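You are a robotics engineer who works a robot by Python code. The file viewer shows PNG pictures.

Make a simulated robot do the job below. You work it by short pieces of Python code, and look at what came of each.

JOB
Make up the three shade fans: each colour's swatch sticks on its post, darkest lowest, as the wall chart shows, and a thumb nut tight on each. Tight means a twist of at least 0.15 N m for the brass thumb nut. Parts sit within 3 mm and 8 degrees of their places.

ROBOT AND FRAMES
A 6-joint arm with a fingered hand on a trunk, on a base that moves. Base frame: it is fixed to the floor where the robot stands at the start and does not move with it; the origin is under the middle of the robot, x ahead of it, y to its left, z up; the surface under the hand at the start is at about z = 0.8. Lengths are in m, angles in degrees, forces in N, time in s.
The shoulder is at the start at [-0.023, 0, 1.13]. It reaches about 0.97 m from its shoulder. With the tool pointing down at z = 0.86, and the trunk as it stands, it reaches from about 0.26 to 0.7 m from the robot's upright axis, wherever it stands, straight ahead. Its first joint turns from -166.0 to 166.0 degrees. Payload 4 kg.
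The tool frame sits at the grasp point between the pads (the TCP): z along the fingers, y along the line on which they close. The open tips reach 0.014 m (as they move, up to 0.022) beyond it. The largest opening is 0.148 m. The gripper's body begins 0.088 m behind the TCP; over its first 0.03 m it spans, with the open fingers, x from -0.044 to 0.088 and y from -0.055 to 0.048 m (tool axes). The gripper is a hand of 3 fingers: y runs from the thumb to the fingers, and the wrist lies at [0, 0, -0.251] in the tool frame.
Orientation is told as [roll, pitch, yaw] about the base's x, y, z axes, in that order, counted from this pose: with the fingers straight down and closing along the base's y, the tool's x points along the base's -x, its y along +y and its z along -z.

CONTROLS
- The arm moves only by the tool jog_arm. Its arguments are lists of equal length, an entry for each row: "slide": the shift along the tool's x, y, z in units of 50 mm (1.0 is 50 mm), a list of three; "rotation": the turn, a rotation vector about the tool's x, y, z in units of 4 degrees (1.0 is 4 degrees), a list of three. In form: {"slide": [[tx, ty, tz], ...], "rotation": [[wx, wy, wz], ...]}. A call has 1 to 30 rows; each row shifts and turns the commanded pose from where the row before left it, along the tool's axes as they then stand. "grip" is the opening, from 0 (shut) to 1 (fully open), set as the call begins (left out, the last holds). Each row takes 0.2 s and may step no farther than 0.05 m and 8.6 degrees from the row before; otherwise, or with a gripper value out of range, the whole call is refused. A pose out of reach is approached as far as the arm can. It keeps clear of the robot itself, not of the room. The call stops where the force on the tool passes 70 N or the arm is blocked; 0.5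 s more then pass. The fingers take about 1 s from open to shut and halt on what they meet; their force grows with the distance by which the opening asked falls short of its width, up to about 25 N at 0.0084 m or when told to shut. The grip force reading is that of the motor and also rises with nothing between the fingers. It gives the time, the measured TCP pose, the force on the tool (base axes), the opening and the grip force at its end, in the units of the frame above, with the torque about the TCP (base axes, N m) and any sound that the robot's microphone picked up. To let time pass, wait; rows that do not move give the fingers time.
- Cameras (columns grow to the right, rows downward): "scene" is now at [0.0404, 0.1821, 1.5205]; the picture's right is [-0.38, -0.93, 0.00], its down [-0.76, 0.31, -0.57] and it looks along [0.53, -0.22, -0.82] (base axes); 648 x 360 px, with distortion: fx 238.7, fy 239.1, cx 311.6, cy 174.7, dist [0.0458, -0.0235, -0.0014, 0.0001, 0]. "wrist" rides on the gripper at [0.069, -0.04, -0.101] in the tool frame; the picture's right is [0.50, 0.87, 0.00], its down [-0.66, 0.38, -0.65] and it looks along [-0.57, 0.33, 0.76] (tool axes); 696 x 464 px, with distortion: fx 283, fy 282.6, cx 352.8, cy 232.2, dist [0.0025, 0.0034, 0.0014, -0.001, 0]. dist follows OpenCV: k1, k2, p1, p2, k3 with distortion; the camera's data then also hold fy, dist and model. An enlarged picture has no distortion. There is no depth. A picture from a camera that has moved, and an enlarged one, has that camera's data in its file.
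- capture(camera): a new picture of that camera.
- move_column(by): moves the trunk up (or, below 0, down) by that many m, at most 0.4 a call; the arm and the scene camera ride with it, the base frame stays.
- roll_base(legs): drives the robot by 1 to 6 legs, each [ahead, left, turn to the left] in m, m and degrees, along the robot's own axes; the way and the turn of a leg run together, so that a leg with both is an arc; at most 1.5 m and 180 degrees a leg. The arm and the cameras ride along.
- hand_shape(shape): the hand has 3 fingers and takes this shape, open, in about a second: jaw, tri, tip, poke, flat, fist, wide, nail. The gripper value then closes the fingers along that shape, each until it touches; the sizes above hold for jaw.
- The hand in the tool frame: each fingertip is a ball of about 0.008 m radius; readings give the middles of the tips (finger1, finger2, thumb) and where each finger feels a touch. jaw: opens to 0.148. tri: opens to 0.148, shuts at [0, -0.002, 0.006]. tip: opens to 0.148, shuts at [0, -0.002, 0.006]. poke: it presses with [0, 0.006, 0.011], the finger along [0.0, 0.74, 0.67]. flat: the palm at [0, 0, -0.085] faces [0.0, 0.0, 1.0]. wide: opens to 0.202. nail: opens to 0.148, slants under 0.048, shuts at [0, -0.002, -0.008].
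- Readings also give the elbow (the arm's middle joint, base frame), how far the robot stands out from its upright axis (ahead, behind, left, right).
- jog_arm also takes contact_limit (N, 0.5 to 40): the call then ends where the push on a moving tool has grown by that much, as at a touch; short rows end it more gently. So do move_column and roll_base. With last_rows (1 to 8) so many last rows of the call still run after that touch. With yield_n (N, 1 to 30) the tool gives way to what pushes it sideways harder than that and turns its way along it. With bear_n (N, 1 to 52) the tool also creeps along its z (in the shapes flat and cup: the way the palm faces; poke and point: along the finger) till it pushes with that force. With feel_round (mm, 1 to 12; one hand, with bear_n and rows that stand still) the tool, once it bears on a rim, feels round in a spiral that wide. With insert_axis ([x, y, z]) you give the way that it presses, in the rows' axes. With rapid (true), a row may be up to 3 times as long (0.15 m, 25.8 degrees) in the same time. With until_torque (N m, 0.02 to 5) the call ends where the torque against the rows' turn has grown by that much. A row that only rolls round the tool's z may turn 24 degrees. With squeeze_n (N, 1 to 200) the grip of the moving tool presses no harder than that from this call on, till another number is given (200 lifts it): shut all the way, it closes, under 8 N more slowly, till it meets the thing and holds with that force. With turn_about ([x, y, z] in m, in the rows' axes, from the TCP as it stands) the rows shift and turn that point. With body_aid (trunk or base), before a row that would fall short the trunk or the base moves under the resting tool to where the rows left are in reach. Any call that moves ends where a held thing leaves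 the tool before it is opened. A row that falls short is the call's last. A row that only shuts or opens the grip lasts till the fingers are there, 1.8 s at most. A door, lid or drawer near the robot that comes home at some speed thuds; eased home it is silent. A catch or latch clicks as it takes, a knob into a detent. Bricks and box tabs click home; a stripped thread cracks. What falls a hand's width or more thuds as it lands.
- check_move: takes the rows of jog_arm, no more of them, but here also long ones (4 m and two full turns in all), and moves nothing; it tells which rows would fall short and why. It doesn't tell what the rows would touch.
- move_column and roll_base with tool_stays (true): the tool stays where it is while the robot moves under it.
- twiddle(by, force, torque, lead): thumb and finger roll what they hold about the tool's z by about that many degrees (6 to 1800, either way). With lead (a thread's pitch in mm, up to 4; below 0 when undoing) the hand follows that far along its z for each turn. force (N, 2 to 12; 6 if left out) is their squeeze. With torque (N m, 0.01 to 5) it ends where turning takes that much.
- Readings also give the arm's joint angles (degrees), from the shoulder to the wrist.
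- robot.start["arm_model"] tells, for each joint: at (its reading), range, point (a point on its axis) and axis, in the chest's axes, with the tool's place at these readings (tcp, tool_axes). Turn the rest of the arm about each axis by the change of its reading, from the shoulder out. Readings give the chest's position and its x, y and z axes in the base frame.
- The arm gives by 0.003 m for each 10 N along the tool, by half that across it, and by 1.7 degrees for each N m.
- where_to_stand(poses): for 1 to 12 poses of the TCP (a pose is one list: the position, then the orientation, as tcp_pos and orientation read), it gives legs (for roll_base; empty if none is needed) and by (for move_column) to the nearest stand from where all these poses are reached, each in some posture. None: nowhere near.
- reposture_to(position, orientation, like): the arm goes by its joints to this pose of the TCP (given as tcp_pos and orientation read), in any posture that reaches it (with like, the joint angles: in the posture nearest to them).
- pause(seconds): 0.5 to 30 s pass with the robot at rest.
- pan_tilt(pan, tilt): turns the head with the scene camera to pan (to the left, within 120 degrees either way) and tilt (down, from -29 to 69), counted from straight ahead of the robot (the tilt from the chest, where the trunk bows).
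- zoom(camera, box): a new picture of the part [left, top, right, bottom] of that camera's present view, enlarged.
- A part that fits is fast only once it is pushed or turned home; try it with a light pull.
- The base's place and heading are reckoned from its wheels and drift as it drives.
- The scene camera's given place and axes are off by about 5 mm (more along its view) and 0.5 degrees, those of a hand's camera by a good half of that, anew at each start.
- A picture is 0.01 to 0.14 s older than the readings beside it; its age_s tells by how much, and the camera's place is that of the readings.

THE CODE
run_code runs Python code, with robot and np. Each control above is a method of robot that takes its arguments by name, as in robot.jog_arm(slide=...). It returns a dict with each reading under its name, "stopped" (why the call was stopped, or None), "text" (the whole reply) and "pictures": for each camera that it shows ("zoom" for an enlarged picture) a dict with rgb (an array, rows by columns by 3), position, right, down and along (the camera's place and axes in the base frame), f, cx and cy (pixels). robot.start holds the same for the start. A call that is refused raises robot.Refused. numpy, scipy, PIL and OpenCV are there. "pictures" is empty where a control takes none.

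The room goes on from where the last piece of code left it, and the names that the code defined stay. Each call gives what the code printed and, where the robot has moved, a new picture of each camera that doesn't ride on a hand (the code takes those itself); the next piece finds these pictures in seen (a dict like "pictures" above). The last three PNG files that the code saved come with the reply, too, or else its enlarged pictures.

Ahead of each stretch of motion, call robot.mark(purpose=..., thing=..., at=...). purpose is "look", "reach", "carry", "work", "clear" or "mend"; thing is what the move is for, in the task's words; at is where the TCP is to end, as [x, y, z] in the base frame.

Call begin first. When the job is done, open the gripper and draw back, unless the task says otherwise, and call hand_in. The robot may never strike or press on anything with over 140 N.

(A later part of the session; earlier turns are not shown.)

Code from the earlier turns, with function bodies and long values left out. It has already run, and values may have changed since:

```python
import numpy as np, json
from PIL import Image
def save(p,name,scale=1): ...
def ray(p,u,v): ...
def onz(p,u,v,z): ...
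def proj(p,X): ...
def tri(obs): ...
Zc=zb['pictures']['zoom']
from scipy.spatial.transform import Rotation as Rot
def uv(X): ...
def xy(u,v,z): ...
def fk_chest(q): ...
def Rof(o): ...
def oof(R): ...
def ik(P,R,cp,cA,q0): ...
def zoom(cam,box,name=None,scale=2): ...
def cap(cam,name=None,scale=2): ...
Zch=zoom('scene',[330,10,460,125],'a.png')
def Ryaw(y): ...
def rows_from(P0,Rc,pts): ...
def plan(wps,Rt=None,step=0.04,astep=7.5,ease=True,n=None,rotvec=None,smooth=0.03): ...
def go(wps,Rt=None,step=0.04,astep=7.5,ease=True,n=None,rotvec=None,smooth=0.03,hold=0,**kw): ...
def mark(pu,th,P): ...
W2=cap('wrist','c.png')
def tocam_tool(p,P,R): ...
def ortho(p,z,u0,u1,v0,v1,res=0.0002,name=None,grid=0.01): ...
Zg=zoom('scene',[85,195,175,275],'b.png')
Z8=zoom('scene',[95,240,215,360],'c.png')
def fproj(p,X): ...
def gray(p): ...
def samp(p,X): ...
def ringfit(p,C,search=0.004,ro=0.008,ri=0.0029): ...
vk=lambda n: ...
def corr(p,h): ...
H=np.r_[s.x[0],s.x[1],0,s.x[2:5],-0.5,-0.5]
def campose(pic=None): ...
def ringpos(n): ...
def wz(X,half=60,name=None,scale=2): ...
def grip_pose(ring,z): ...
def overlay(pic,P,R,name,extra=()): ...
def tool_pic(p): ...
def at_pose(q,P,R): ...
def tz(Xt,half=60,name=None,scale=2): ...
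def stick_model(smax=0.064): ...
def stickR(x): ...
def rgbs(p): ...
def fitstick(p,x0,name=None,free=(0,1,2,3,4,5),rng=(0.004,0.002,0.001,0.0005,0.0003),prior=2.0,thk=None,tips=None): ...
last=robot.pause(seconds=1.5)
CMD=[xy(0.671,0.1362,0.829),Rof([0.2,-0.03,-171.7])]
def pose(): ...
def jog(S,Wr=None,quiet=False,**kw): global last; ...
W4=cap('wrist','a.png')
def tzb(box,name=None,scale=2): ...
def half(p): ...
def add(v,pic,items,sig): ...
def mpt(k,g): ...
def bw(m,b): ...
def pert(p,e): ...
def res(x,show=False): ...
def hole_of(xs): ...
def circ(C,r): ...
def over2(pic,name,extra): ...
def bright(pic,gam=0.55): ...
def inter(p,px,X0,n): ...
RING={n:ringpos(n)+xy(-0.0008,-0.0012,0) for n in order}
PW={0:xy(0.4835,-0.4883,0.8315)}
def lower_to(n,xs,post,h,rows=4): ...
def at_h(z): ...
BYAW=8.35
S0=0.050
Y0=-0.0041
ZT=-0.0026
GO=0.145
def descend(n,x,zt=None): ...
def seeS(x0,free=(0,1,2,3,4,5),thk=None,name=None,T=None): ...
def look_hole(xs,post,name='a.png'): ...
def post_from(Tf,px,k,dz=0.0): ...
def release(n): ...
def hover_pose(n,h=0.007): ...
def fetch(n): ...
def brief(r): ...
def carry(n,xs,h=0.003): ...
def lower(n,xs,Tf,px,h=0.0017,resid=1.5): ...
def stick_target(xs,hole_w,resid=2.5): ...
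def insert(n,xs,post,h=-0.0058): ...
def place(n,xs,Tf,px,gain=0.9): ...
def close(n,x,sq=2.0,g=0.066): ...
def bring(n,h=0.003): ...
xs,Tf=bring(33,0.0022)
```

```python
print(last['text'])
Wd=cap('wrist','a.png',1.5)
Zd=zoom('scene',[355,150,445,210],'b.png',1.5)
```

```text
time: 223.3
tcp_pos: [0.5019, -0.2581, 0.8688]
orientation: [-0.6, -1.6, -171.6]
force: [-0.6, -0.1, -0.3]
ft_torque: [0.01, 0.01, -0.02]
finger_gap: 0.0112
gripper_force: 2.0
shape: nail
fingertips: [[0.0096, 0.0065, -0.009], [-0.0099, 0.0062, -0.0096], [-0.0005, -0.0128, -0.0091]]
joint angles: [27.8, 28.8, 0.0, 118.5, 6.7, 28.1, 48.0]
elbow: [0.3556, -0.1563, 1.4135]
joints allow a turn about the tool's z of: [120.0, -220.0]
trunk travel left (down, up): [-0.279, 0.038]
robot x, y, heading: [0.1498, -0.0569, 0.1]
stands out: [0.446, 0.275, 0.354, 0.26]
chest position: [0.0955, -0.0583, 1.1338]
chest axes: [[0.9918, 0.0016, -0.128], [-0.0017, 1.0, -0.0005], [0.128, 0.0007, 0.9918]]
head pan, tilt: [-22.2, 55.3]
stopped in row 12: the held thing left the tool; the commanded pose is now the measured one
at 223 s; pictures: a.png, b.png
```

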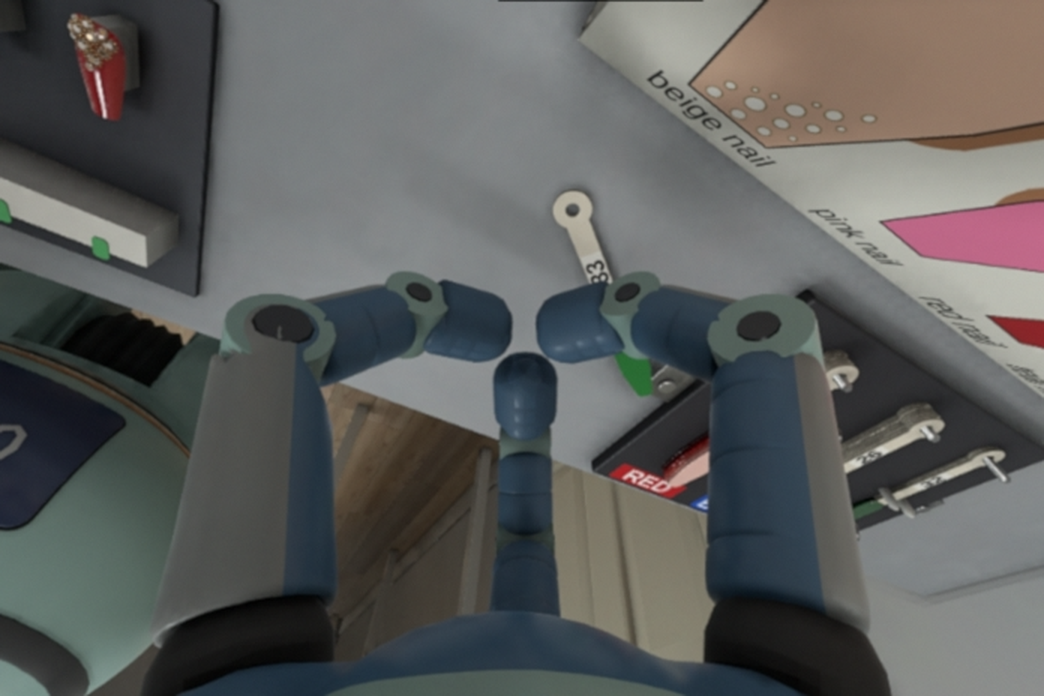

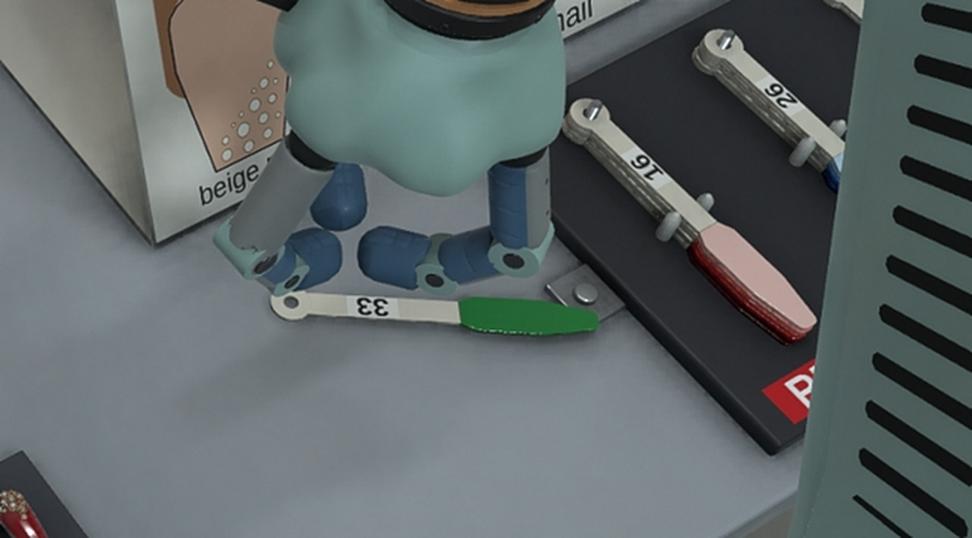

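```python
CMD[0]=(CMD[0]+np.array(last['tcp_pos']))/2+xy(0.0005,0,0.0007); CMD[1]=Rof([-0.55,-1.6,-171.6])
P,R=pose()
Td=tzb([330,110,510,275],None)
pw=at_pose(tool_pic(Wd),P,R)
ring,e=tri([(pw,572/1.5,209/1.5),(half(Zd),290/1.5,304/1.5)]); print(uv(ring),e)
tail,e=tri([(pw,646/1.5,394/1.5),(half(Zd),598/1.5,321/1.5)]); print(uv(tail),e)
ring=onz(pw,572/1.5,209/1.5,0.806); tail=onz(pw,646/1.5,394/1.5,0.807)
yaw=np.degrees(np.arctan2(*(ring-tail)[[1,0]])); print(uv(ring),uv(tail),np.linalg.norm(ring-tail),yaw)
Rl=Rot.from_matrix(R.T@Ryaw(yaw-180)).as_euler('zyx',degrees=True)
x,n_,T=seeS([*(R.T@(ring-P)),*Rl],T=Td,thk=0,name='a.png'); print(x,n_,uv(P+R@x[:3]),oof(R@stickR(x)))
Image.open('a.png').resize((696,464)).save('a.png')
Zd2=zoom('scene',[395,170,421,188],'b.png',1)
```

```text
[ 0.4809 -0.3349  0.8048] [0.00037848700101986393, 0.00037848700101982013]
[ 0.4134 -0.4318  0.8088] [0.0006065594341630724, 0.0006065594341631053]
[ 0.4811 -0.3349  0.806 ] [ 0.4118 -0.4343  0.807 ] 0.12116167014481304 62.99425499338606
[  0.0182   0.0118   0.0673 -54.6022   0.2625  -3.0135] 91 [ 0.4797 -0.3359  0.8026] [   0.336    -2.7826 -116.966 ]
at 223 s; pictures: a.png, b.png
```

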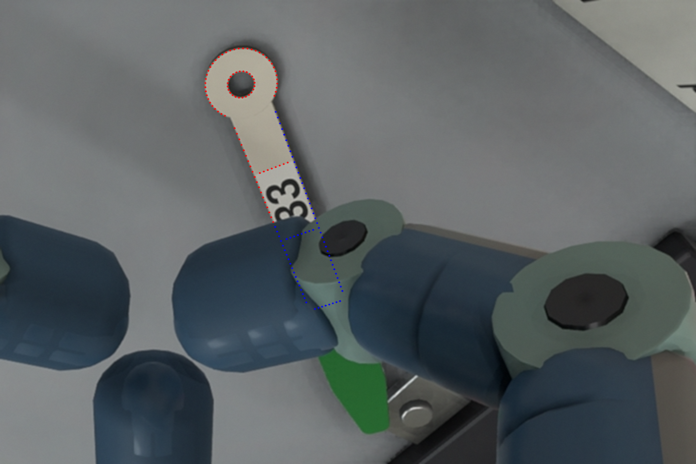

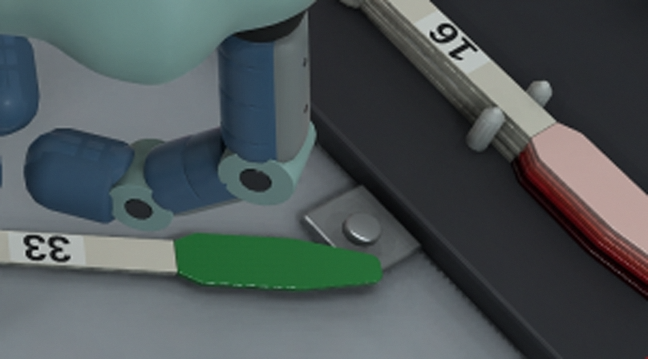

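```python
ring=xy(0.4800,-0.3357,0.8038)
Rs_w=Ryaw(-117.0)@Rot.from_euler('y',-1.7,degrees=True).as_matrix()
Ph=ring-Rs_w@np.array([S0,Y0,0.008])
mark('mend','swatch stick 33',Ph)
go([Ph+[0,0,0.02],Ph],Rs_w,step=0.02,grip=GO)
T=tz([0.028,-0.003,0.004],135)
for th in (0,0.0022):
    x,n_,T=seeS([S0,Y0,0.008,0,0,0],thk=th,T=T,name='a.png'); print(th,x,n_,oof(CMD[1]@stickR(x)))
Image.open('a.png').resize((1044,696)).save('a.png')
```

```text
t 225.6 cmd [ 0.4549 -0.3788  0.8133] err [-0.6331  0.2103 -0.8798] Fz 0.5 gap 0.0206 gf 0.3 touch [] 
0 [ 0.0512 -0.0056  0.0078 -0.1899 -0.5286 -0.05  ] 120 [   0.0427   -2.2287 -116.8104]
0.0022 [ 0.0507 -0.0047  0.0093  0.4805 -1.4766  4.4294] 86 [  -4.4076   -3.2092 -117.3656]
at 226 s; pictures: scene, a.png
```

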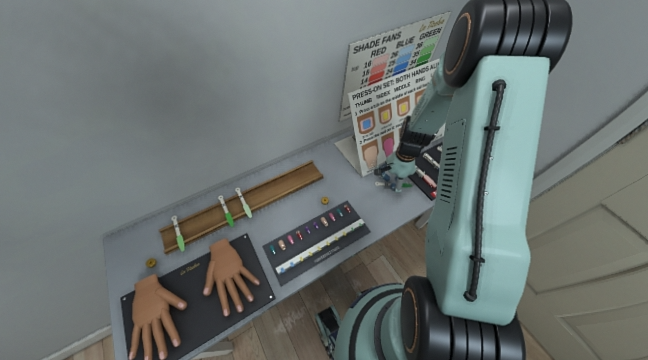

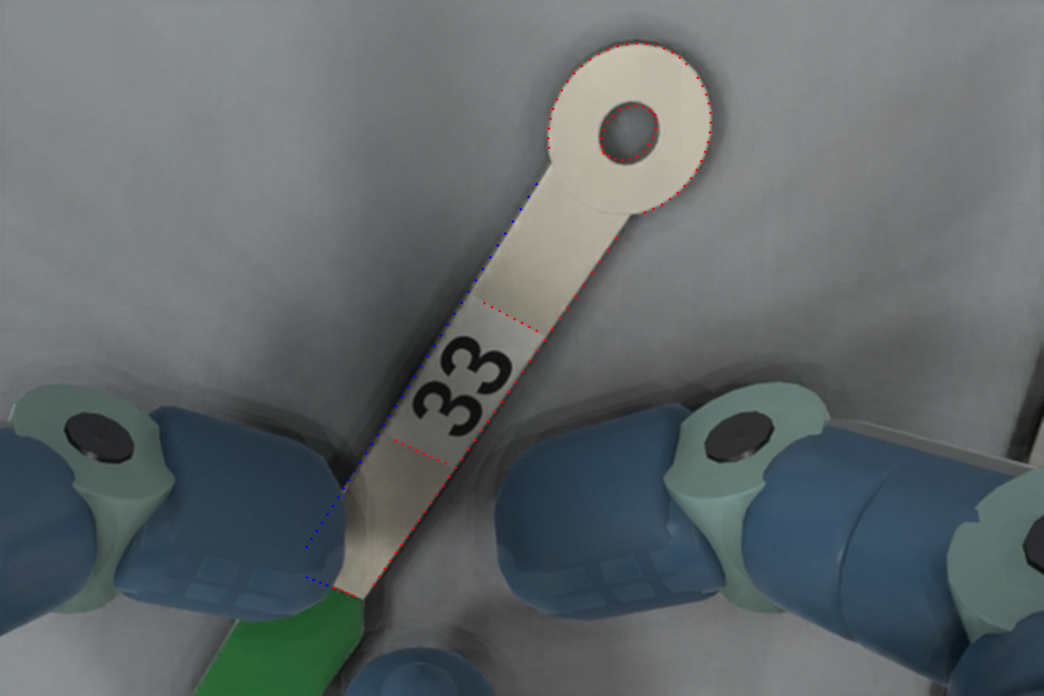

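```python
x=np.array([0.0512,-0.0056,0.0078,-0.19,-0.4,0])
P,R=pose(); R1=R@stickR(x)
P1=P+R@x[:3]-R1@np.array([S0,Y0,-0.0031])
mark('mend','swatch stick 33',P1)
d=P1-P; lat=d.copy(); lat[2]=0
jog(*rows_from(P,R,[(P+lat+[0,0,d[2]*0.45],R1),(P+lat+[0,0,d[2]*0.8],R1),(P+lat+[0,0,d[2]*0.94],R1),(P1,R1)]))
x,n_,T=seeS([S0,Y0,-0.003,0,0,0],thk=0); print(x,n_,'top at grip',x[2]+x[0]*np.radians(x[4]), last.get('touch'))
```

```text
t 226.6 cmd [ 0.4543 -0.3774  0.8027] err [-1.0138  1.1821 -2.1981] Fz 0.3 gap 0.0206 gf 0.1 touch [] 
[ 0.0503 -0.0035 -0.0026 -0.1991 -0.1749 -0.4109] 115 top at grip -0.0027401057476698037 None
at 227 s; pictures: scene, 394_zoom.png
```

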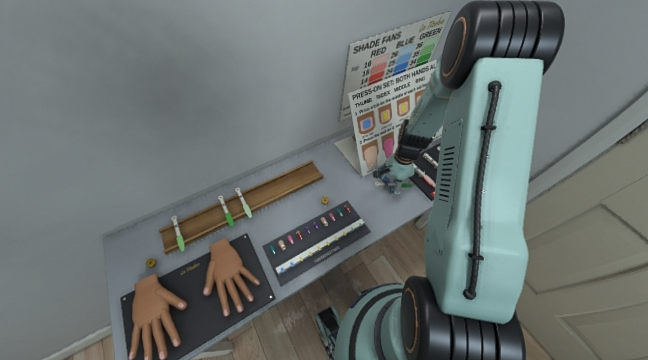

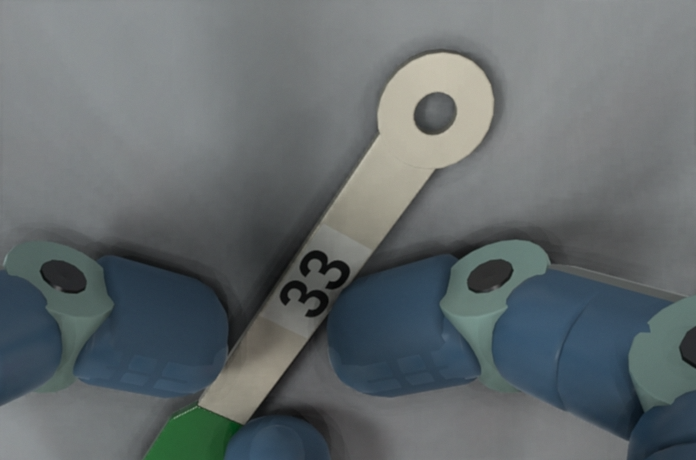

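```python
mark('mend','swatch stick 33',CMD[0])
jog([[0,0,0]]*3,grip=0.066,squeeze_n=2.0); print(last['fingertips'],last.get('touch'))
assert last['gripper_force']>1.2 and all(t is not None for t in last['touch'])
mark('mend','swatch stick 33',CMD[0]+[0,0,0.014])
go([CMD[0]+[0,0,0.014]],n=3); print(last['fingertips'],last.get('touch'))
T=tz([0.028,-0.003,0.0],135)
for th in (0,0.0022):
    xs,n_,T=seeS([S0,Y0,-0.003,0,0,0],thk=th,T=T); print(th,xs,n_)
save(T,'a.png',1)
```

```text
t 227.8 cmd [ 0.4543 -0.3774  0.8027] err [-0.9148  1.1684 -1.9981] Fz 0.24 gap 0.0122 gf 2.3 touch [True, True, True] 
[[0.0122, 0.007, -0.0092], [-0.0114, 0.006, -0.0087], [0.0006, -0.0133, -0.0077]] [[0.0094, 0.0009, -0.0009], [-0.0092, 0.0012, -0.0009], [-0.0004, -0.009, 0.0]]
t 228.7 cmd [ 0.4543 -0.3774  0.8167] err [-0.293   1.284  -1.2981] Fz 0.0 gap 0.0121 gf 1.7 touch [True, True, True] 
[[0.0122, 0.007, -0.0092], [-0.0114, 0.006, -0.0087], [0.0006, -0.0133, -0.0077]] [[0.0089, 0.0012, -0.0008], [-0.0093, 0.0006, -0.0004], [0.0, -0.0095, -0.0009]]
0 [ 0.05   -0.0041 -0.0027 -0.2309 -0.2258 -2.9825] 103
0.0022 [ 0.0499 -0.004  -0.0024 -0.1385 -0.3856 -3.4285] 103
at 229 s; pictures: scene, a.png
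```

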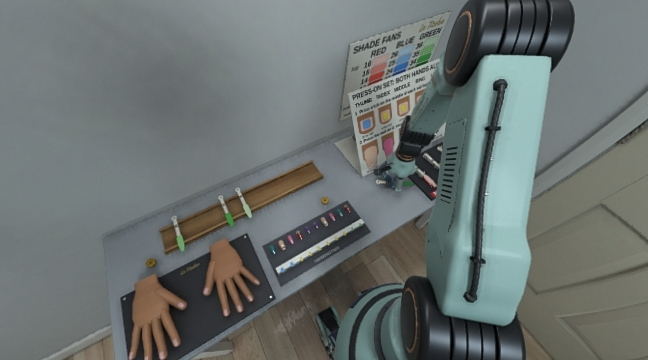

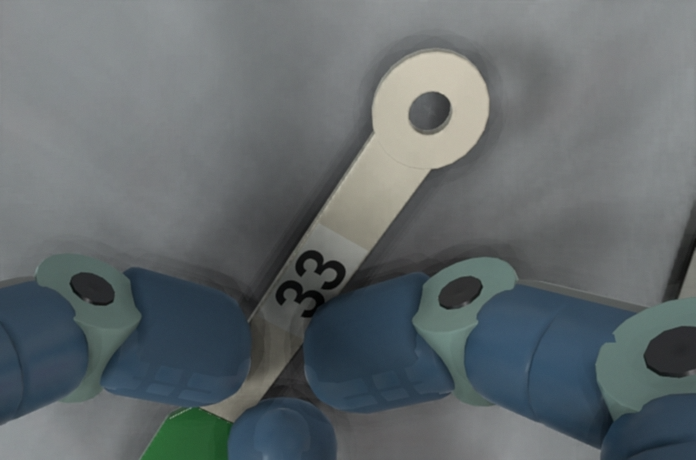

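```python
P,R=pose(); a=uv(P)
Pt,Rt=stick_target(xs,PW[2]+[0,0,0.005]); b=uv(Pt)
mark('carry','swatch stick 33',Pt)
S,Wr=plan([xy(a[0],a[1],0.86),xy(b[0],b[1]+0.002,b[2]+0.024),Pt+[0,0,0.006]],Rt,step=0.028,astep=5,smooth=0.025)
S2,W2_=rows_from(Pt+[0,0,0.006],Rt,[(Pt+[0,0,0.002],Rt),(Pt,Rt)])
jog(S+S2,Wr+W2_)
xs,Tf=look_hole(xs,PW[2])
```

```text
t 232.2 cmd [ 0.4333 -0.6432  0.8389] err [-0.2951 -0.0639 -2.0352] Fz 0.5 gap 0.0121 gf 1.9 touch [True, True, True] 
held [ 0.0501 -0.0041 -0.0026 -0.1615 -0.2273 -4.2051] 101 hole-post [0.0002 0.0001 0.0052] world [   3.2812   -3.8411 -171.7981]
green circle at [354. 366.]
at 232 s; pictures: scene, a.png
```

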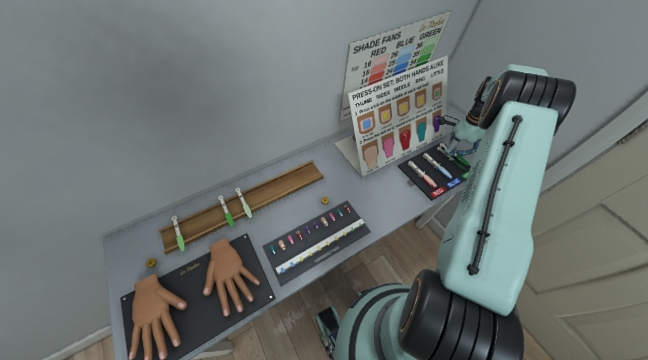

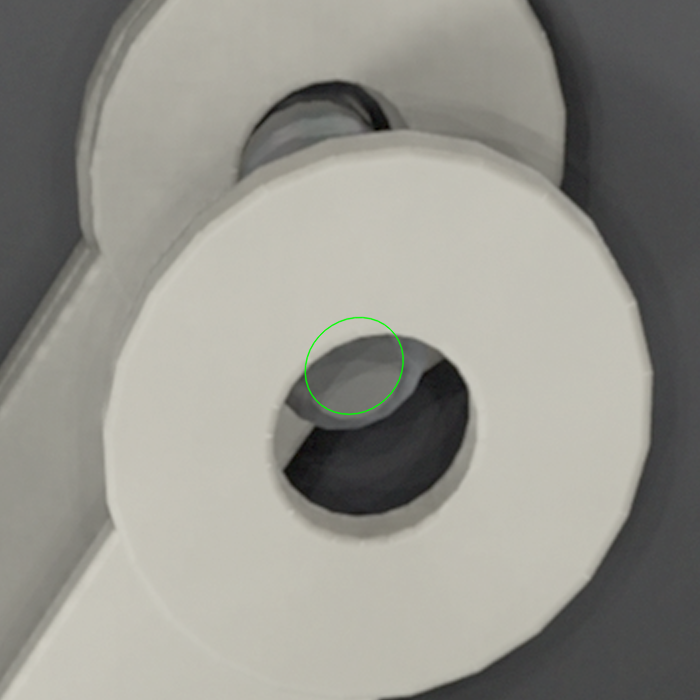

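```python
place(33,xs,Tf,(358,372),gain=1.0)
S0=0.0488
def close(n,x,sq=2.0,g=0.066):
    mark('work','swatch stick %d'%n,CMD[0])
    if x[2]>-0.0023:
        jog([[0,0,(x[2]+0.0027)/0.05]],quiet=True)
    jog([[0,0,0],[0,0,0],[0,0,0]],grip=g,squeeze_n=sq)
    xs,n_,T=seeS([x[0],x[1],ZT,0,0,0]); print('closed',xs,n_,last['fingertips'])
    return xs,T
def bring(n,h=0.003):
    x=fetch(n); x=descend(n,x,zt=-0.0030)
    assert abs(x[2]-ZT)<0.0012 and abs(x[1]-Y0)<0.0016 and abs(x[0]-S0)<0.0016
    xs,T=close(n,x); globals()['xs']=xs
    assert last['gripper_force']>1.2 and 'touch' in last and all(t is not None for t in last['touch']) and abs(xs[5])<10 and last['finger_gap']<0.0134 and xs[2]<-0.0022
    return carry(n,xs,h)
xs,Tf=bring(34,0.0026)
```

```text
post off [-0.0001 -0.0002  0.    ]
t 233.5 cmd [ 0.433  -0.6435  0.828 ] err [-0.1942  1.3132 -0.8789] Fz -1.4 gap 0.0121 gf 2.2 touch [True, True, True] 
in [ 0.0501 -0.0042 -0.0026 -0.1992 -0.1849 -4.5845] 84 hole-post [ 0.      0.     -0.0058] world [   3.6581   -3.8022 -171.7592]
lying: off [-0.0001  0.      0.0012] ori [   0.1394   -0.0504 -171.9373] 109
stick 34 [ 0.0487 -0.005   0.0071  0.0634  0.      0.    ] 118 None
t 239.8 cmd [0.6461 0.1651 0.8123] err [0.0964 0.6757 2.6083] Fz 0.0 gap 0.0203 gf 0.1 touch [] 
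down [ 0.0482 -0.0043 -0.0019  0.0366  0.      0.    ] 117
t 241.2 cmd [0.6461 0.1651 0.8115] err [-0.2752  1.6358  1.8215] Fz 0.28 gap 0.0125 gf 2.0 touch [True, True, True] 
closed [ 0.0488 -0.0031 -0.0038  0.321  -0.3252 -7.2315] 101 [[0.0106, 0.0075, -0.0085], [-0.0111, 0.0068, -0.0093], [-0.0002, -0.014, -0.0079]]
t 246.5 cmd [ 0.4343 -0.6424  0.835 ] err [-0.8971  1.2031 -3.0148] Fz 0.4 gap 0.0115 gf 1.7 touch [True, True, True] 
held [  0.0493  -0.0029  -0.0016  -0.1778  -2.1449 -14.1786] 81 hole-post [ 0.0002 -0.0002  0.0004] world [   9.4412   -5.8303 -171.6661]
green circle at [364. 420.]
at 247 s; pictures: scene, b.png, c.png, a.png
```

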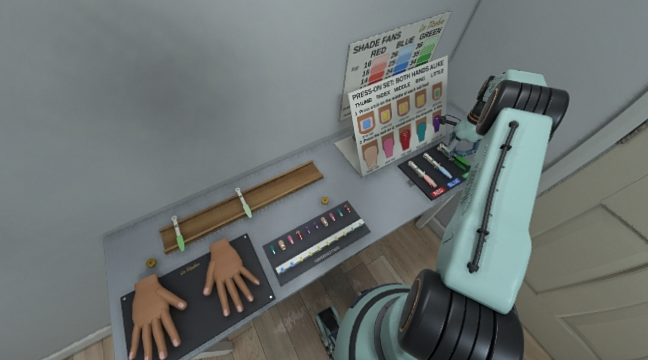

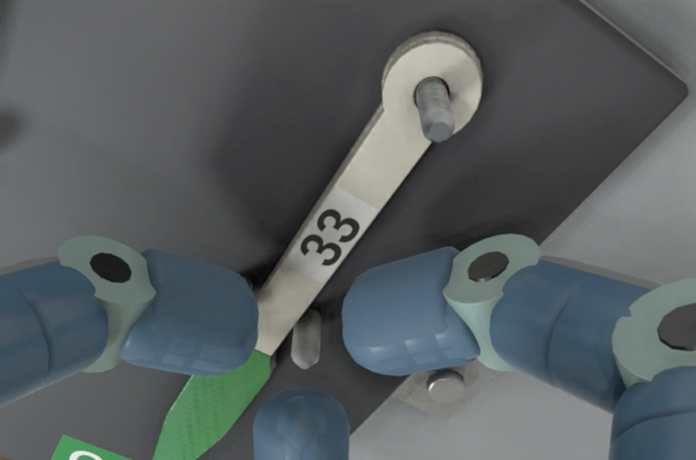

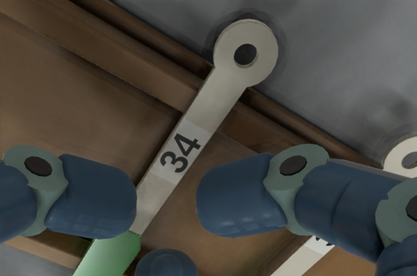

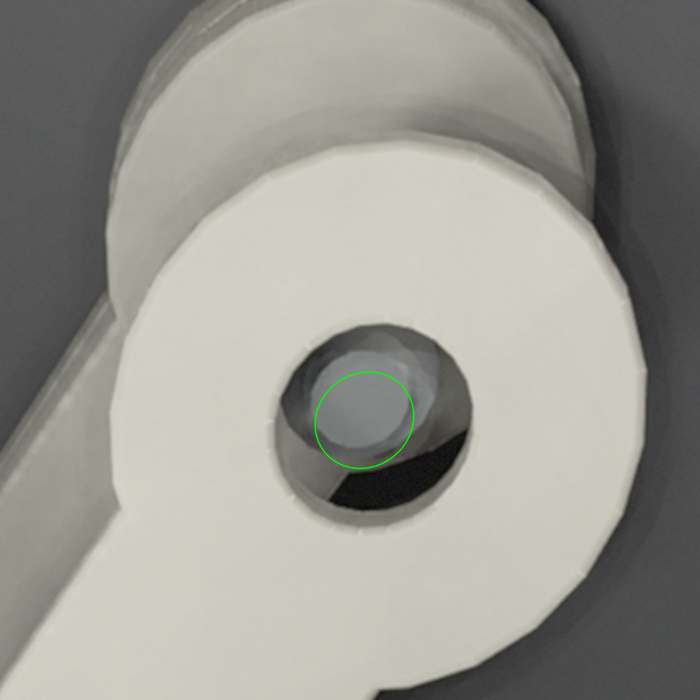

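```python
PITCH=-5.0
xs,Tf=lower(34,xs,Tf,(362,409),h=0.0004,resid=3.0)
PITCH=-4.0
```

```text
post off [0.0002 0.0003 0.    ]
t 247.4 cmd [ 0.4342 -0.6414  0.834 ] err [-0.9329  1.7956 -1.8237] Fz -0.3 gap 0.0115 gf 2.4 touch [True, True, True] 
held [  0.0493  -0.003   -0.0017  -0.2028  -2.0793 -14.4804] 81 hole-post [0.     0.     0.0005] world [   3.3117   -4.9294 -171.8949]
green circle at [374. 425.]
at 247 s; pictures: scene, a.png
```

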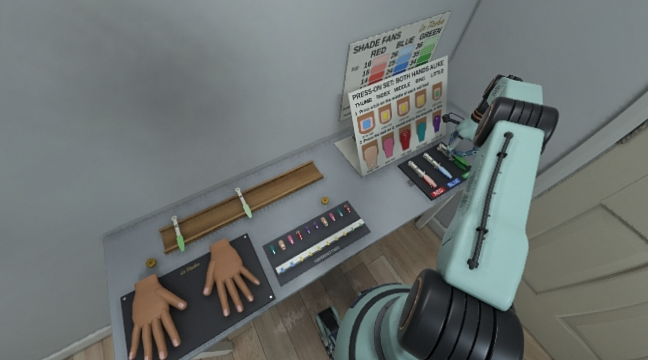

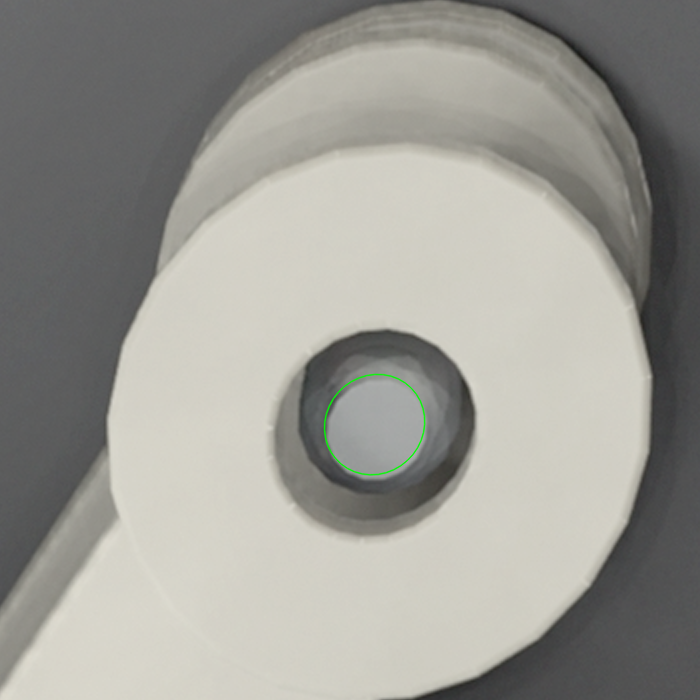

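```python
def insert(n,xs,post,h=-0.0058):
    P,R=pose(); hl=hole_of(xs); hw=P+R@hl
    Rt=R; o=oof(R@stickR(xs))
    if (post+[0,0,h]-R@hl)[2]<post[2]-0.0052 or abs((o[2]-BYAW+360)%360-180)>1.2:
        Rs=Ryaw(BYAW-180)@Rot.from_euler('zyx',[0,min(PITCH-0.5,o[1]),-o[0]],degrees=True).as_matrix(); Rt=Rs@stickR(xs).T
    mark('carry','swatch stick %d'%n,post+[0,0,h]-Rt@hl)
    h0=hw[2]-post[2]; pts=[]
    for z_,f in [(h0-0.0005,0)]+[q for q in ((0.0008,0),(-0.0014,0),(-0.0035,0.5),(h,1)) if q[0]<h0-0.001]:
        Rf=R@Rot.from_rotvec(Rot.from_matrix(R.T@Rt).as_rotvec()*f).as_matrix()
        pts.append((post+[0,0,z_]-Rf@hl,Rf))
    jog(*rows_from(P,R,pts))
    xs,n_,T=seeS(xs); P,R=pose()
    off=uv(P+R@hole_of(xs)-post)
    print('in',xs,n_,'hole-post',off,'world',oof(R@stickR(xs)))
    ok=n_>55 and off[2]<-0.0033 and np.hypot(off[0],off[1])<0.0018 and abs((oof(R@stickR(xs))[2]-BYAW+360)%360-180)<2.5
    return ok,xs,T
place(34,xs,Tf,(376,428),gain=1.0)
def close(n,x,sq=2.0,g=0.066):
    mark('work','swatch stick %d'%n,CMD[0])
    if x[2]>-0.0021:
        jog([[0,0,(x[2]+0.0023)/0.05]],quiet=True)
    jog([[0,0,0],[0,0,0],[0,0,0]],grip=g,squeeze_n=sq)
    xs,n_,T=seeS([x[0],x[1],ZT,0,0,0]); print('closed',xs,n_)
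    return xs,T
xs,Tf=bring(35,0.003)
```

```text
post off [0.0002 0.0001 0.    ]
t 248.5 cmd [ 0.4341 -0.6416  0.8277] err [-0.6407  1.2004 -1.0747] Fz 0.2 gap 0.0115 gf 1.8 touch [True, True, True] 
in [  0.0493  -0.0029  -0.0016  -0.2063  -2.1395 -14.3393] 78 hole-post [-0.     -0.     -0.0059] world [   3.17     -4.9895 -171.8895]
lying: off [0.0005 0.     0.0011] ori [  -0.1971    0.2917 -171.6668] 110
stick 35 [ 0.05   -0.0033  0.0085  0.0315  0.      0.    ] 119 None
t 255.9 cmd [0.6466 0.3131 0.8105] err [-1.4908  0.9763  2.9366] Fz 0.0 gap 0.0205 gf 0.1 touch [] 
down [ 0.0494 -0.0051 -0.0033  0.0045  0.      0.    ] 122
t 257.0 cmd [0.6466 0.3131 0.8105] err [-1.3917  0.9626  3.2366] Fz 0.42 gap 0.0131 gf 2.1 touch [True, True, True] 
closed [ 0.0487 -0.0041 -0.0033 -0.4644 -1.2302 -8.6497] 98
t 262.9 cmd [ 0.4344 -0.6427  0.8349] err [-0.5522  0.3486 -2.1818] Fz -0.3 gap 0.0124 gf 1.4 touch [True, False, True] 
held [  0.0491  -0.004   -0.0019  -0.6881  -2.1415 -10.4138] 77 hole-post [0.0002 0.     0.0015] world [   4.2512   -4.9336 -171.7077]
green circle at [370. 412.]
at 263 s; pictures: scene, b.png, c.png, a.png
```

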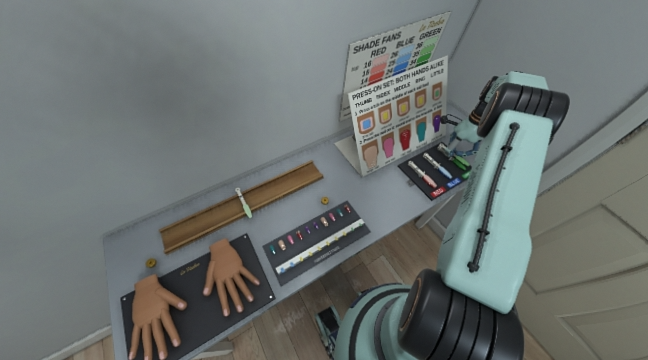

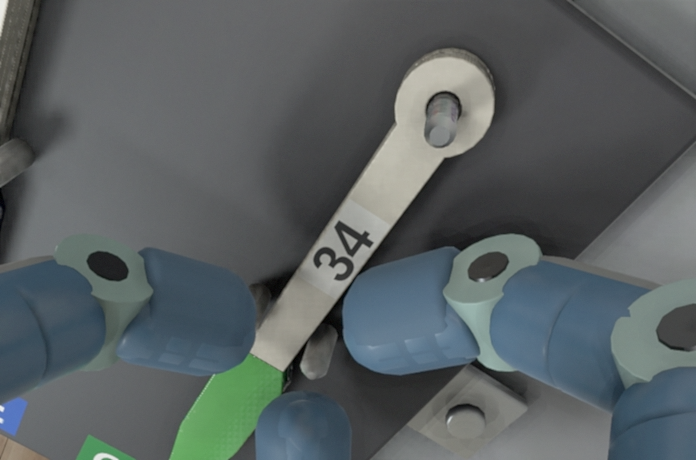

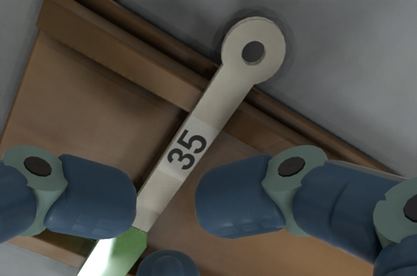

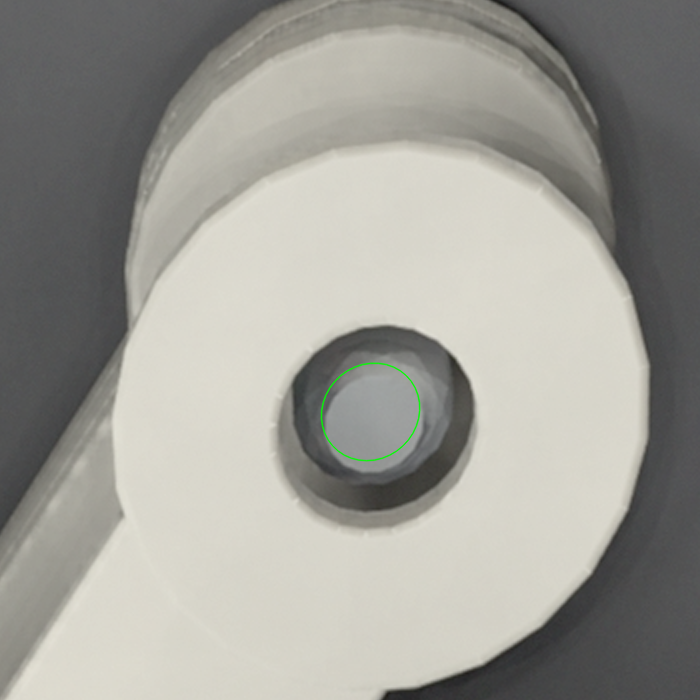

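```python
place(35,xs,Tf,(374,427),gain=1.0)
def bring(n,h=0.003):
    x=fetch(n); x=descend(n,x,zt=-0.0029)
    assert abs(x[2]-ZT)<0.0012 and abs(x[1]-Y0)<0.0016 and abs(x[0]-S0)<0.0016
    xs,T=close(n,x); globals()['xs']=xs
    assert last['gripper_force']>1.2 and 'touch' in last and all(t is not None for t in last['touch']) and abs(xs[5])<10 and last['finger_gap']<0.0134 and xs[2]<-0.0021
    return carry(n,xs,h)
xs,Tf=bring(36,0.003)
```

```text
post off [-0.0003 -0.0004  0.    ]
t 264.2 cmd [ 0.4339 -0.6431  0.8276] err [-0.6213  2.2692 -1.8762] Fz -0.2 gap 0.0124 gf 2.1 touch [True, False, True] 
in [  0.0491  -0.004   -0.0018  -0.7088  -2.15   -10.4309] 80 hole-post [ 0.     -0.     -0.0058] world [   4.2665   -4.9438 -171.6883]
lying: off [-0.0005 -0.0009  0.002 ] ori [  -0.6368   -0.0808 -172.2067] 112
stick 36 [ 0.0496 -0.0033  0.0083 -0.0597  0.      0.    ] 118 None
t 270.3 cmd [0.6473 0.1034 0.8114] err [-1.4844  1.0296  1.0194] Fz 0.3 gap 0.0209 gf 0.1 touch [] 
down [ 0.0489 -0.0039 -0.0027 -0.055   0.      0.    ] 117
t 271.2 cmd [0.6473 0.1034 0.8114] err [-1.4982  0.9306  1.2194] Fz 0.38 gap 0.0129 gf 2.3 touch [True, True, True] 
closed [ 0.0481 -0.0036 -0.0031 -0.477  -1.073  -7.5769] 104
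t 276.2 cmd [ 0.4351 -0.6422  0.8353] err [ 0.1351  0.2198 -2.52  ] Fz 0.2 gap 0.0119 gf 1.6 touch [True, True, True] 
held [  0.0484  -0.0033  -0.0042   0.0471   0.4989 -11.3396] 91 hole-post [ 0.0004 -0.0004  0.0041] world [   6.2985   -2.4022 -172.247 ]
green circle at [356. 381.]
at 276 s; pictures: scene, b.png, c.png, a.png
```

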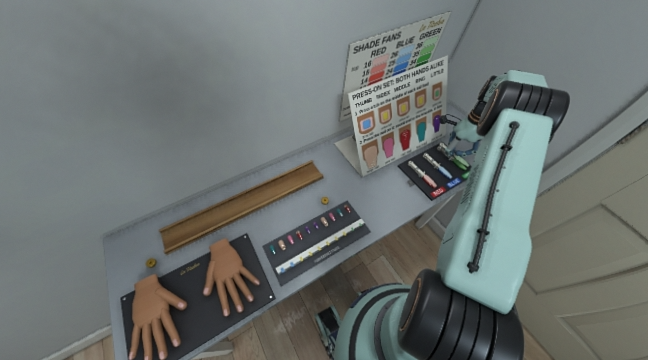

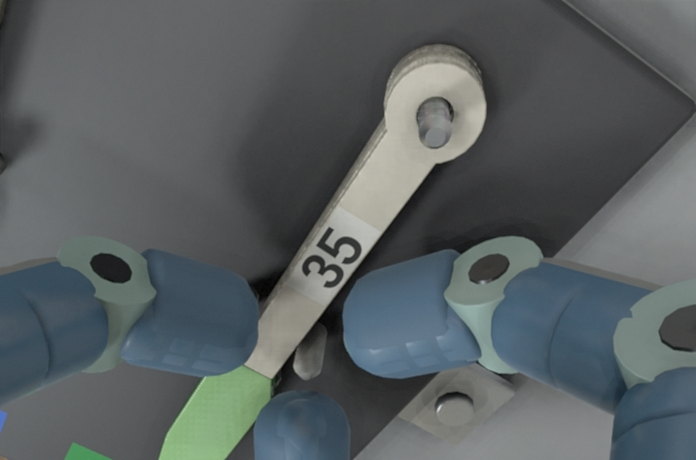

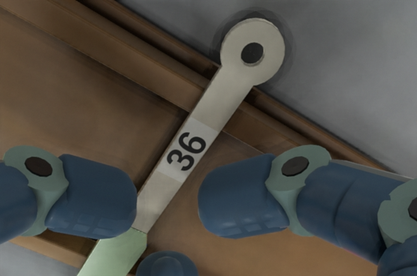

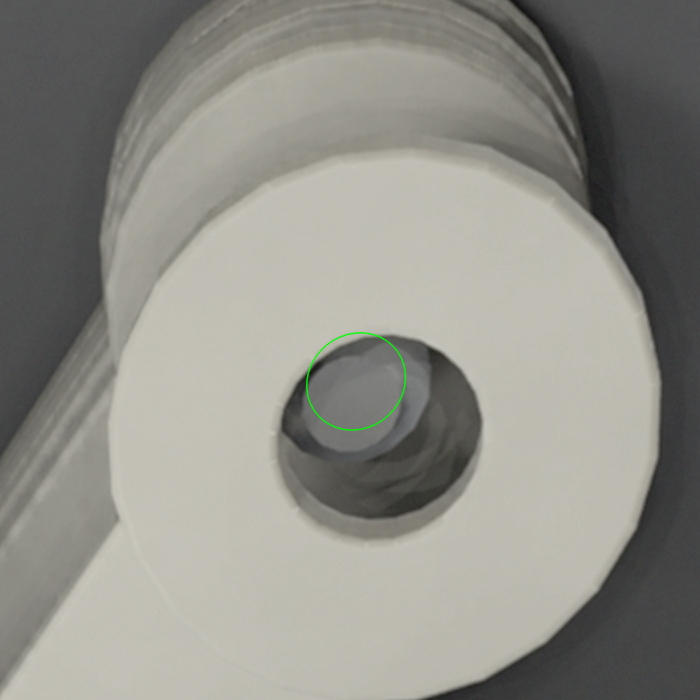

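```python
PITCH=-4.5
xs,Tf=lower(36,xs,Tf,(352,402),h=0.0012,resid=3.0)
PITCH=-4.0
```

```text
post off [-0.0006 -0.0003  0.    ]
t 277.0 cmd [ 0.4341 -0.6422  0.8341] err [-2.0854  0.0555 -0.9523] Fz -0.3 gap 0.0119 gf 1.7 touch [True, True, True] 
held [  0.0484  -0.0036  -0.0047  -0.1434   1.3687 -11.593 ] 84 hole-post [0.0001 0.0001 0.0017] world [   3.2462   -3.6361 -171.6436]
green circle at [381. 414.]
at 277 s; pictures: scene, a.png
```

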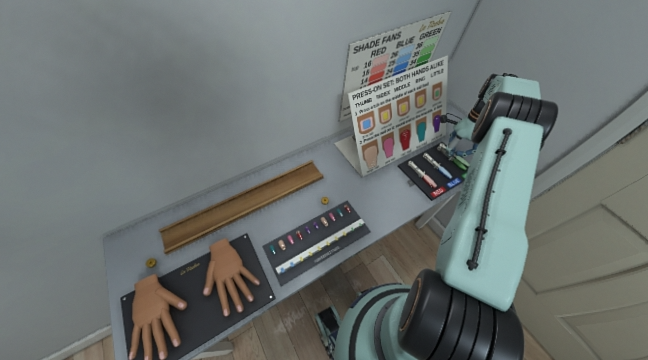

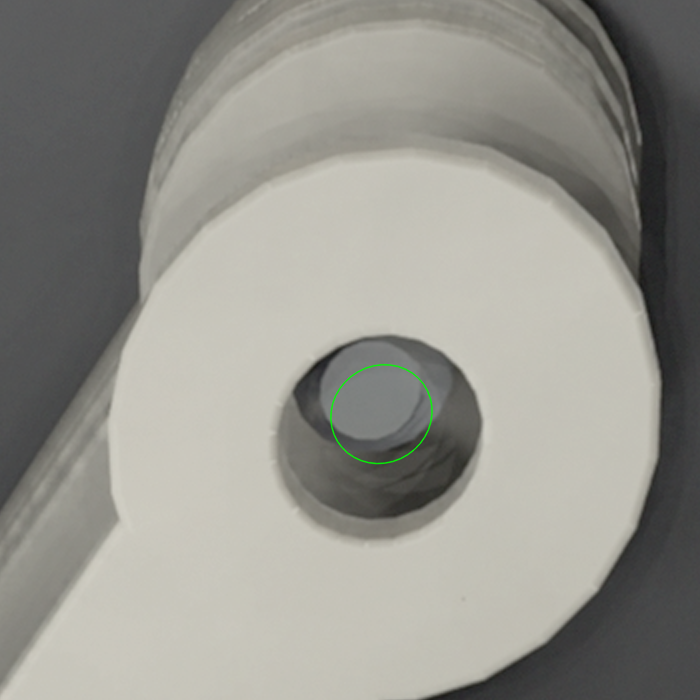

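```python
place(36,xs,Tf,(372,396),gain=1.0)
Zs=zoom('scene',[392,135,482,200],'c.png',1.5)
```

```text
post off [-0.0003  0.0003  0.    ]
t 278.1 cmd [ 0.4343 -0.6416  0.8273] err [-0.4246  0.7981 -2.0517] Fz 0.4 gap 0.0119 gf 2.1 touch [True, True, True] 
in [  0.0484  -0.0035  -0.0046  -0.1165   1.2879 -11.9199] 81 hole-post [-0.     -0.     -0.0059] world [   3.5848   -4.573  -171.9296]
lying: off [-0.     -0.0002  0.0016] ori [   0.0737    0.3669 -172.4932] 102
at 279 s; pictures: scene, b.png, c.png
```

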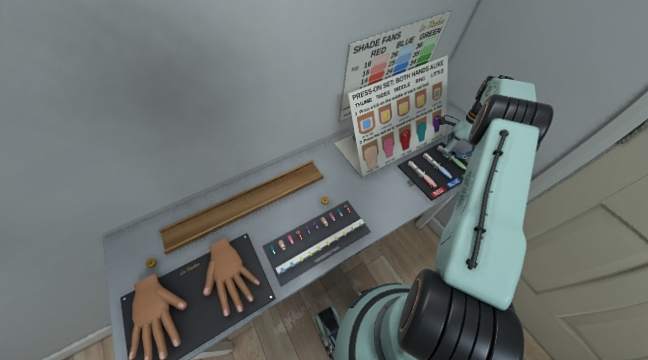

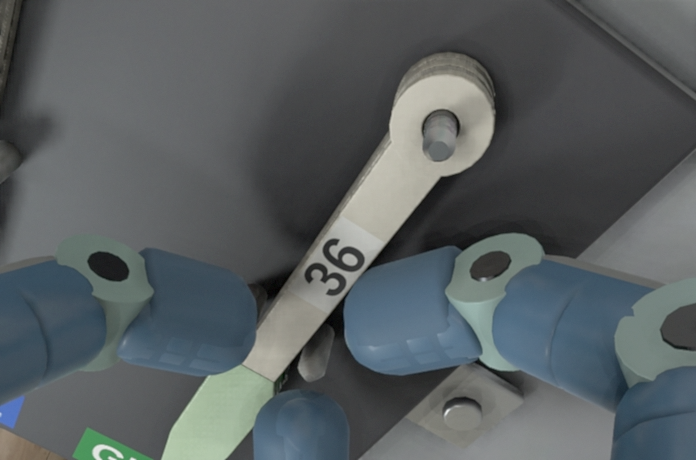

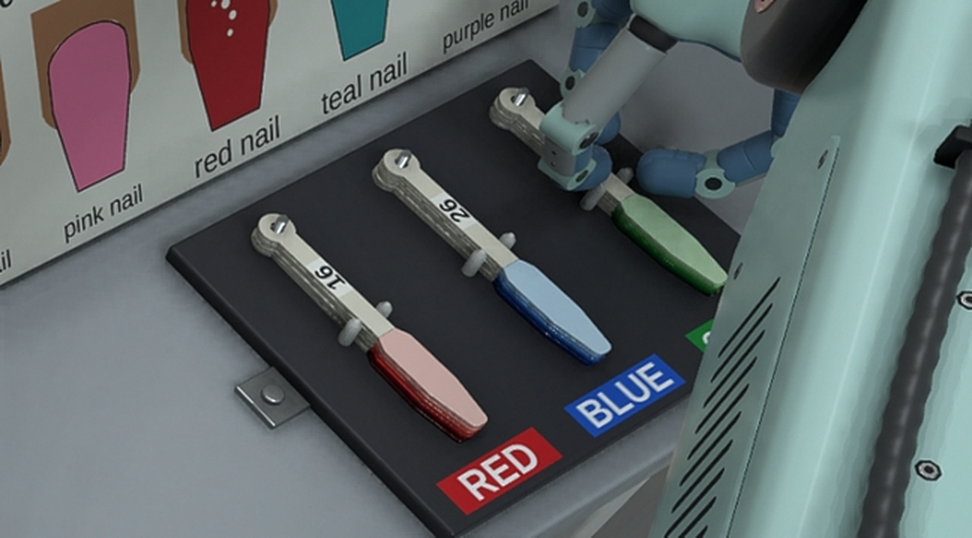

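```python
X,e=tri([(half(Zc),524/2,62/2),(half(Zch),355/2,515/2)]); print('card top',uv(X),e)
pw4=at_pose(tool_pic(W4),xy(0.4585,-0.4902,0.852),Rof([0,0.1,-171.85]))
for px in ((714,4),(1348,492)): print('card foot',uv(onz(pw4,px[0]/2,px[1]/2,0.803)))
# a point on the card seen from the wrist and the scene: corners of the red nail's tip
for a,b in (((942,86),(323,188)),((1043,171),(392,155))):
    A3_=zoom('scene',[392,135,470,195]); X,e=tri([(pw4,a[0]/2,a[1]/2),(half(A3_),b[0]/2,b[1]/2)]); print('card',uv(X),e)
nutM=onz(corr(W2,H),681/2,200/2,0.812); print('nutM',uv(nutM))
nutL=onz(half(Z8),620/2,134/2,0.812); print('nutL',uv(nutL), 'ring22 by scene',uv(onz(half(Zg),946/2,247/2,0.8155)),uv(RING[22]))
```

```text
card top [ 0.6752 -0.3039  1.067 ] [0.0005038329625133062, 0.000503832962513167]
card foot [ 0.5267 -0.4543  0.803 ]
card foot [ 0.5248 -0.7285  0.803 ]
card [ 0.5386 -0.4958  0.8305] [5.647320546180504e-05, 5.647320546189649e-05]
card [ 0.5385 -0.5246  0.8297] [8.571302749058363e-05, 8.571302749021262e-05]
nutM [ 0.5131 -0.1315  0.812 ]
nutL [0.5935 0.3982 0.812 ] ring22 by scene [0.6982 0.3405 0.8155] [0.694  0.3483 0.8149]
at 279 s; pictures: 461_zoom.png, 462_zoom.png
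```

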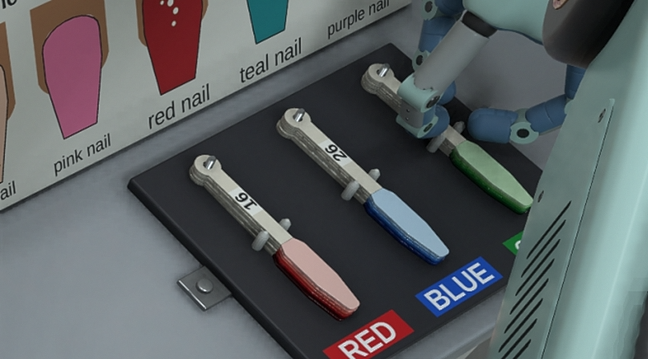

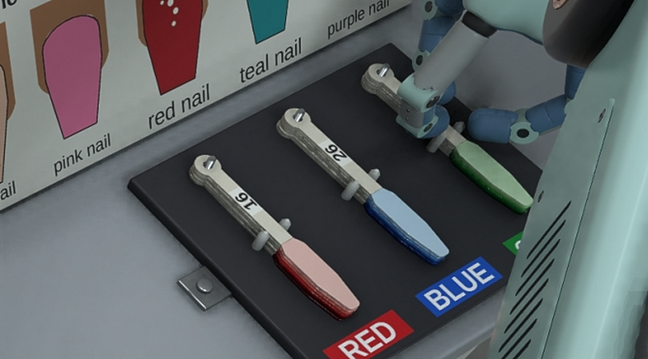

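```python
RN=Ryaw(-142.0); GN=0.24
P,R=pose(); a=uv(P)
Ph=xy(0.5125,-0.1322,0.822)
mark('reach','thumb nut',Ph)
go([xy(a[0],a[1],0.865),xy(0.455,-0.30,0.872),xy(0.511,-0.136,0.858),Ph],RN,step=0.045,smooth=0.05,grip=GN)
T=tz([0,0,0.012],90,'a.png',1.5)
```

```text
t 282.6 cmd [ 0.5125 -0.1322  0.822 ] err [-0.996   0.1433  1.5   ] Fz -0.5 gap 0.0338 gf 0.0 touch []
at 283 s; pictures: scene, a.png
```

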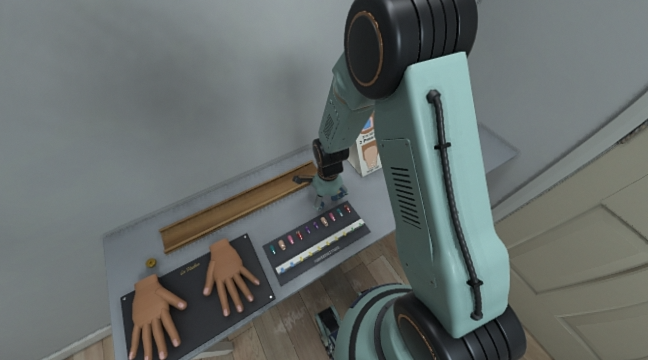

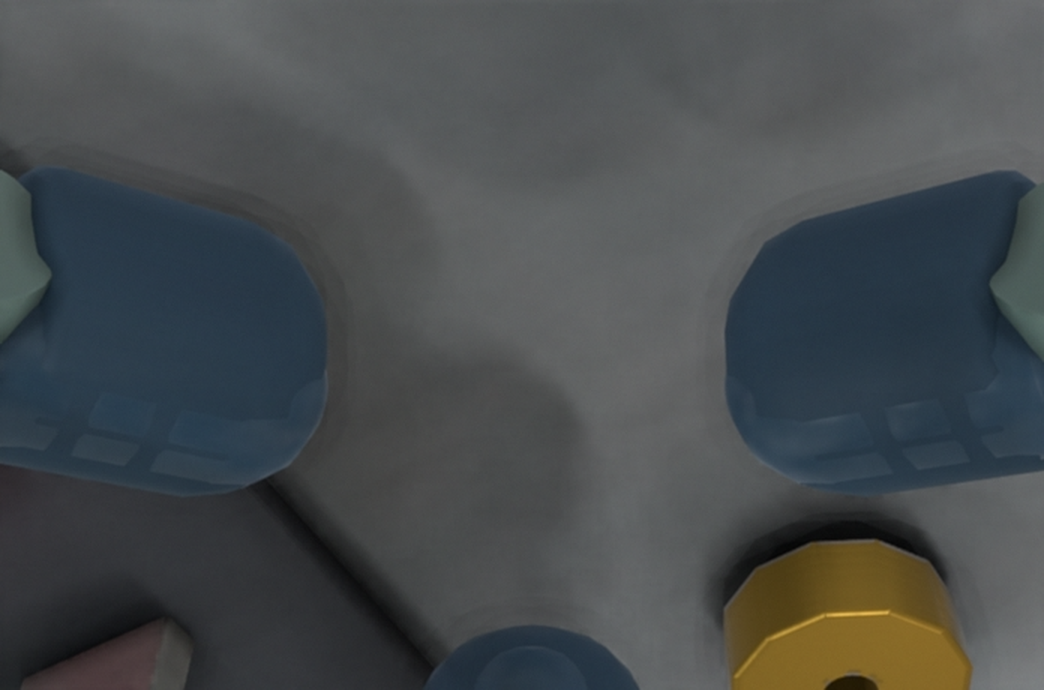

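```python
print(last['tcp_pos'],last['orientation'],last['joint angles'],last['robot x, y, heading'],oof(CMD[1]))
Wn=cap('wrist','a.png',1.3)
Zn=zoom('scene',[285,160,375,220],'b.png',1.5)
```

```text
[0.5248, -0.0605, 0.8235] [0.0, 0.2, -141.8] [0.2, 32.1, 0.0, 124.4, 0.4, 16.2, 51.2] [0.1498, -0.0571, 0.1] [   0.    0. -142.]
at 283 s; pictures: a.png, b.png
```

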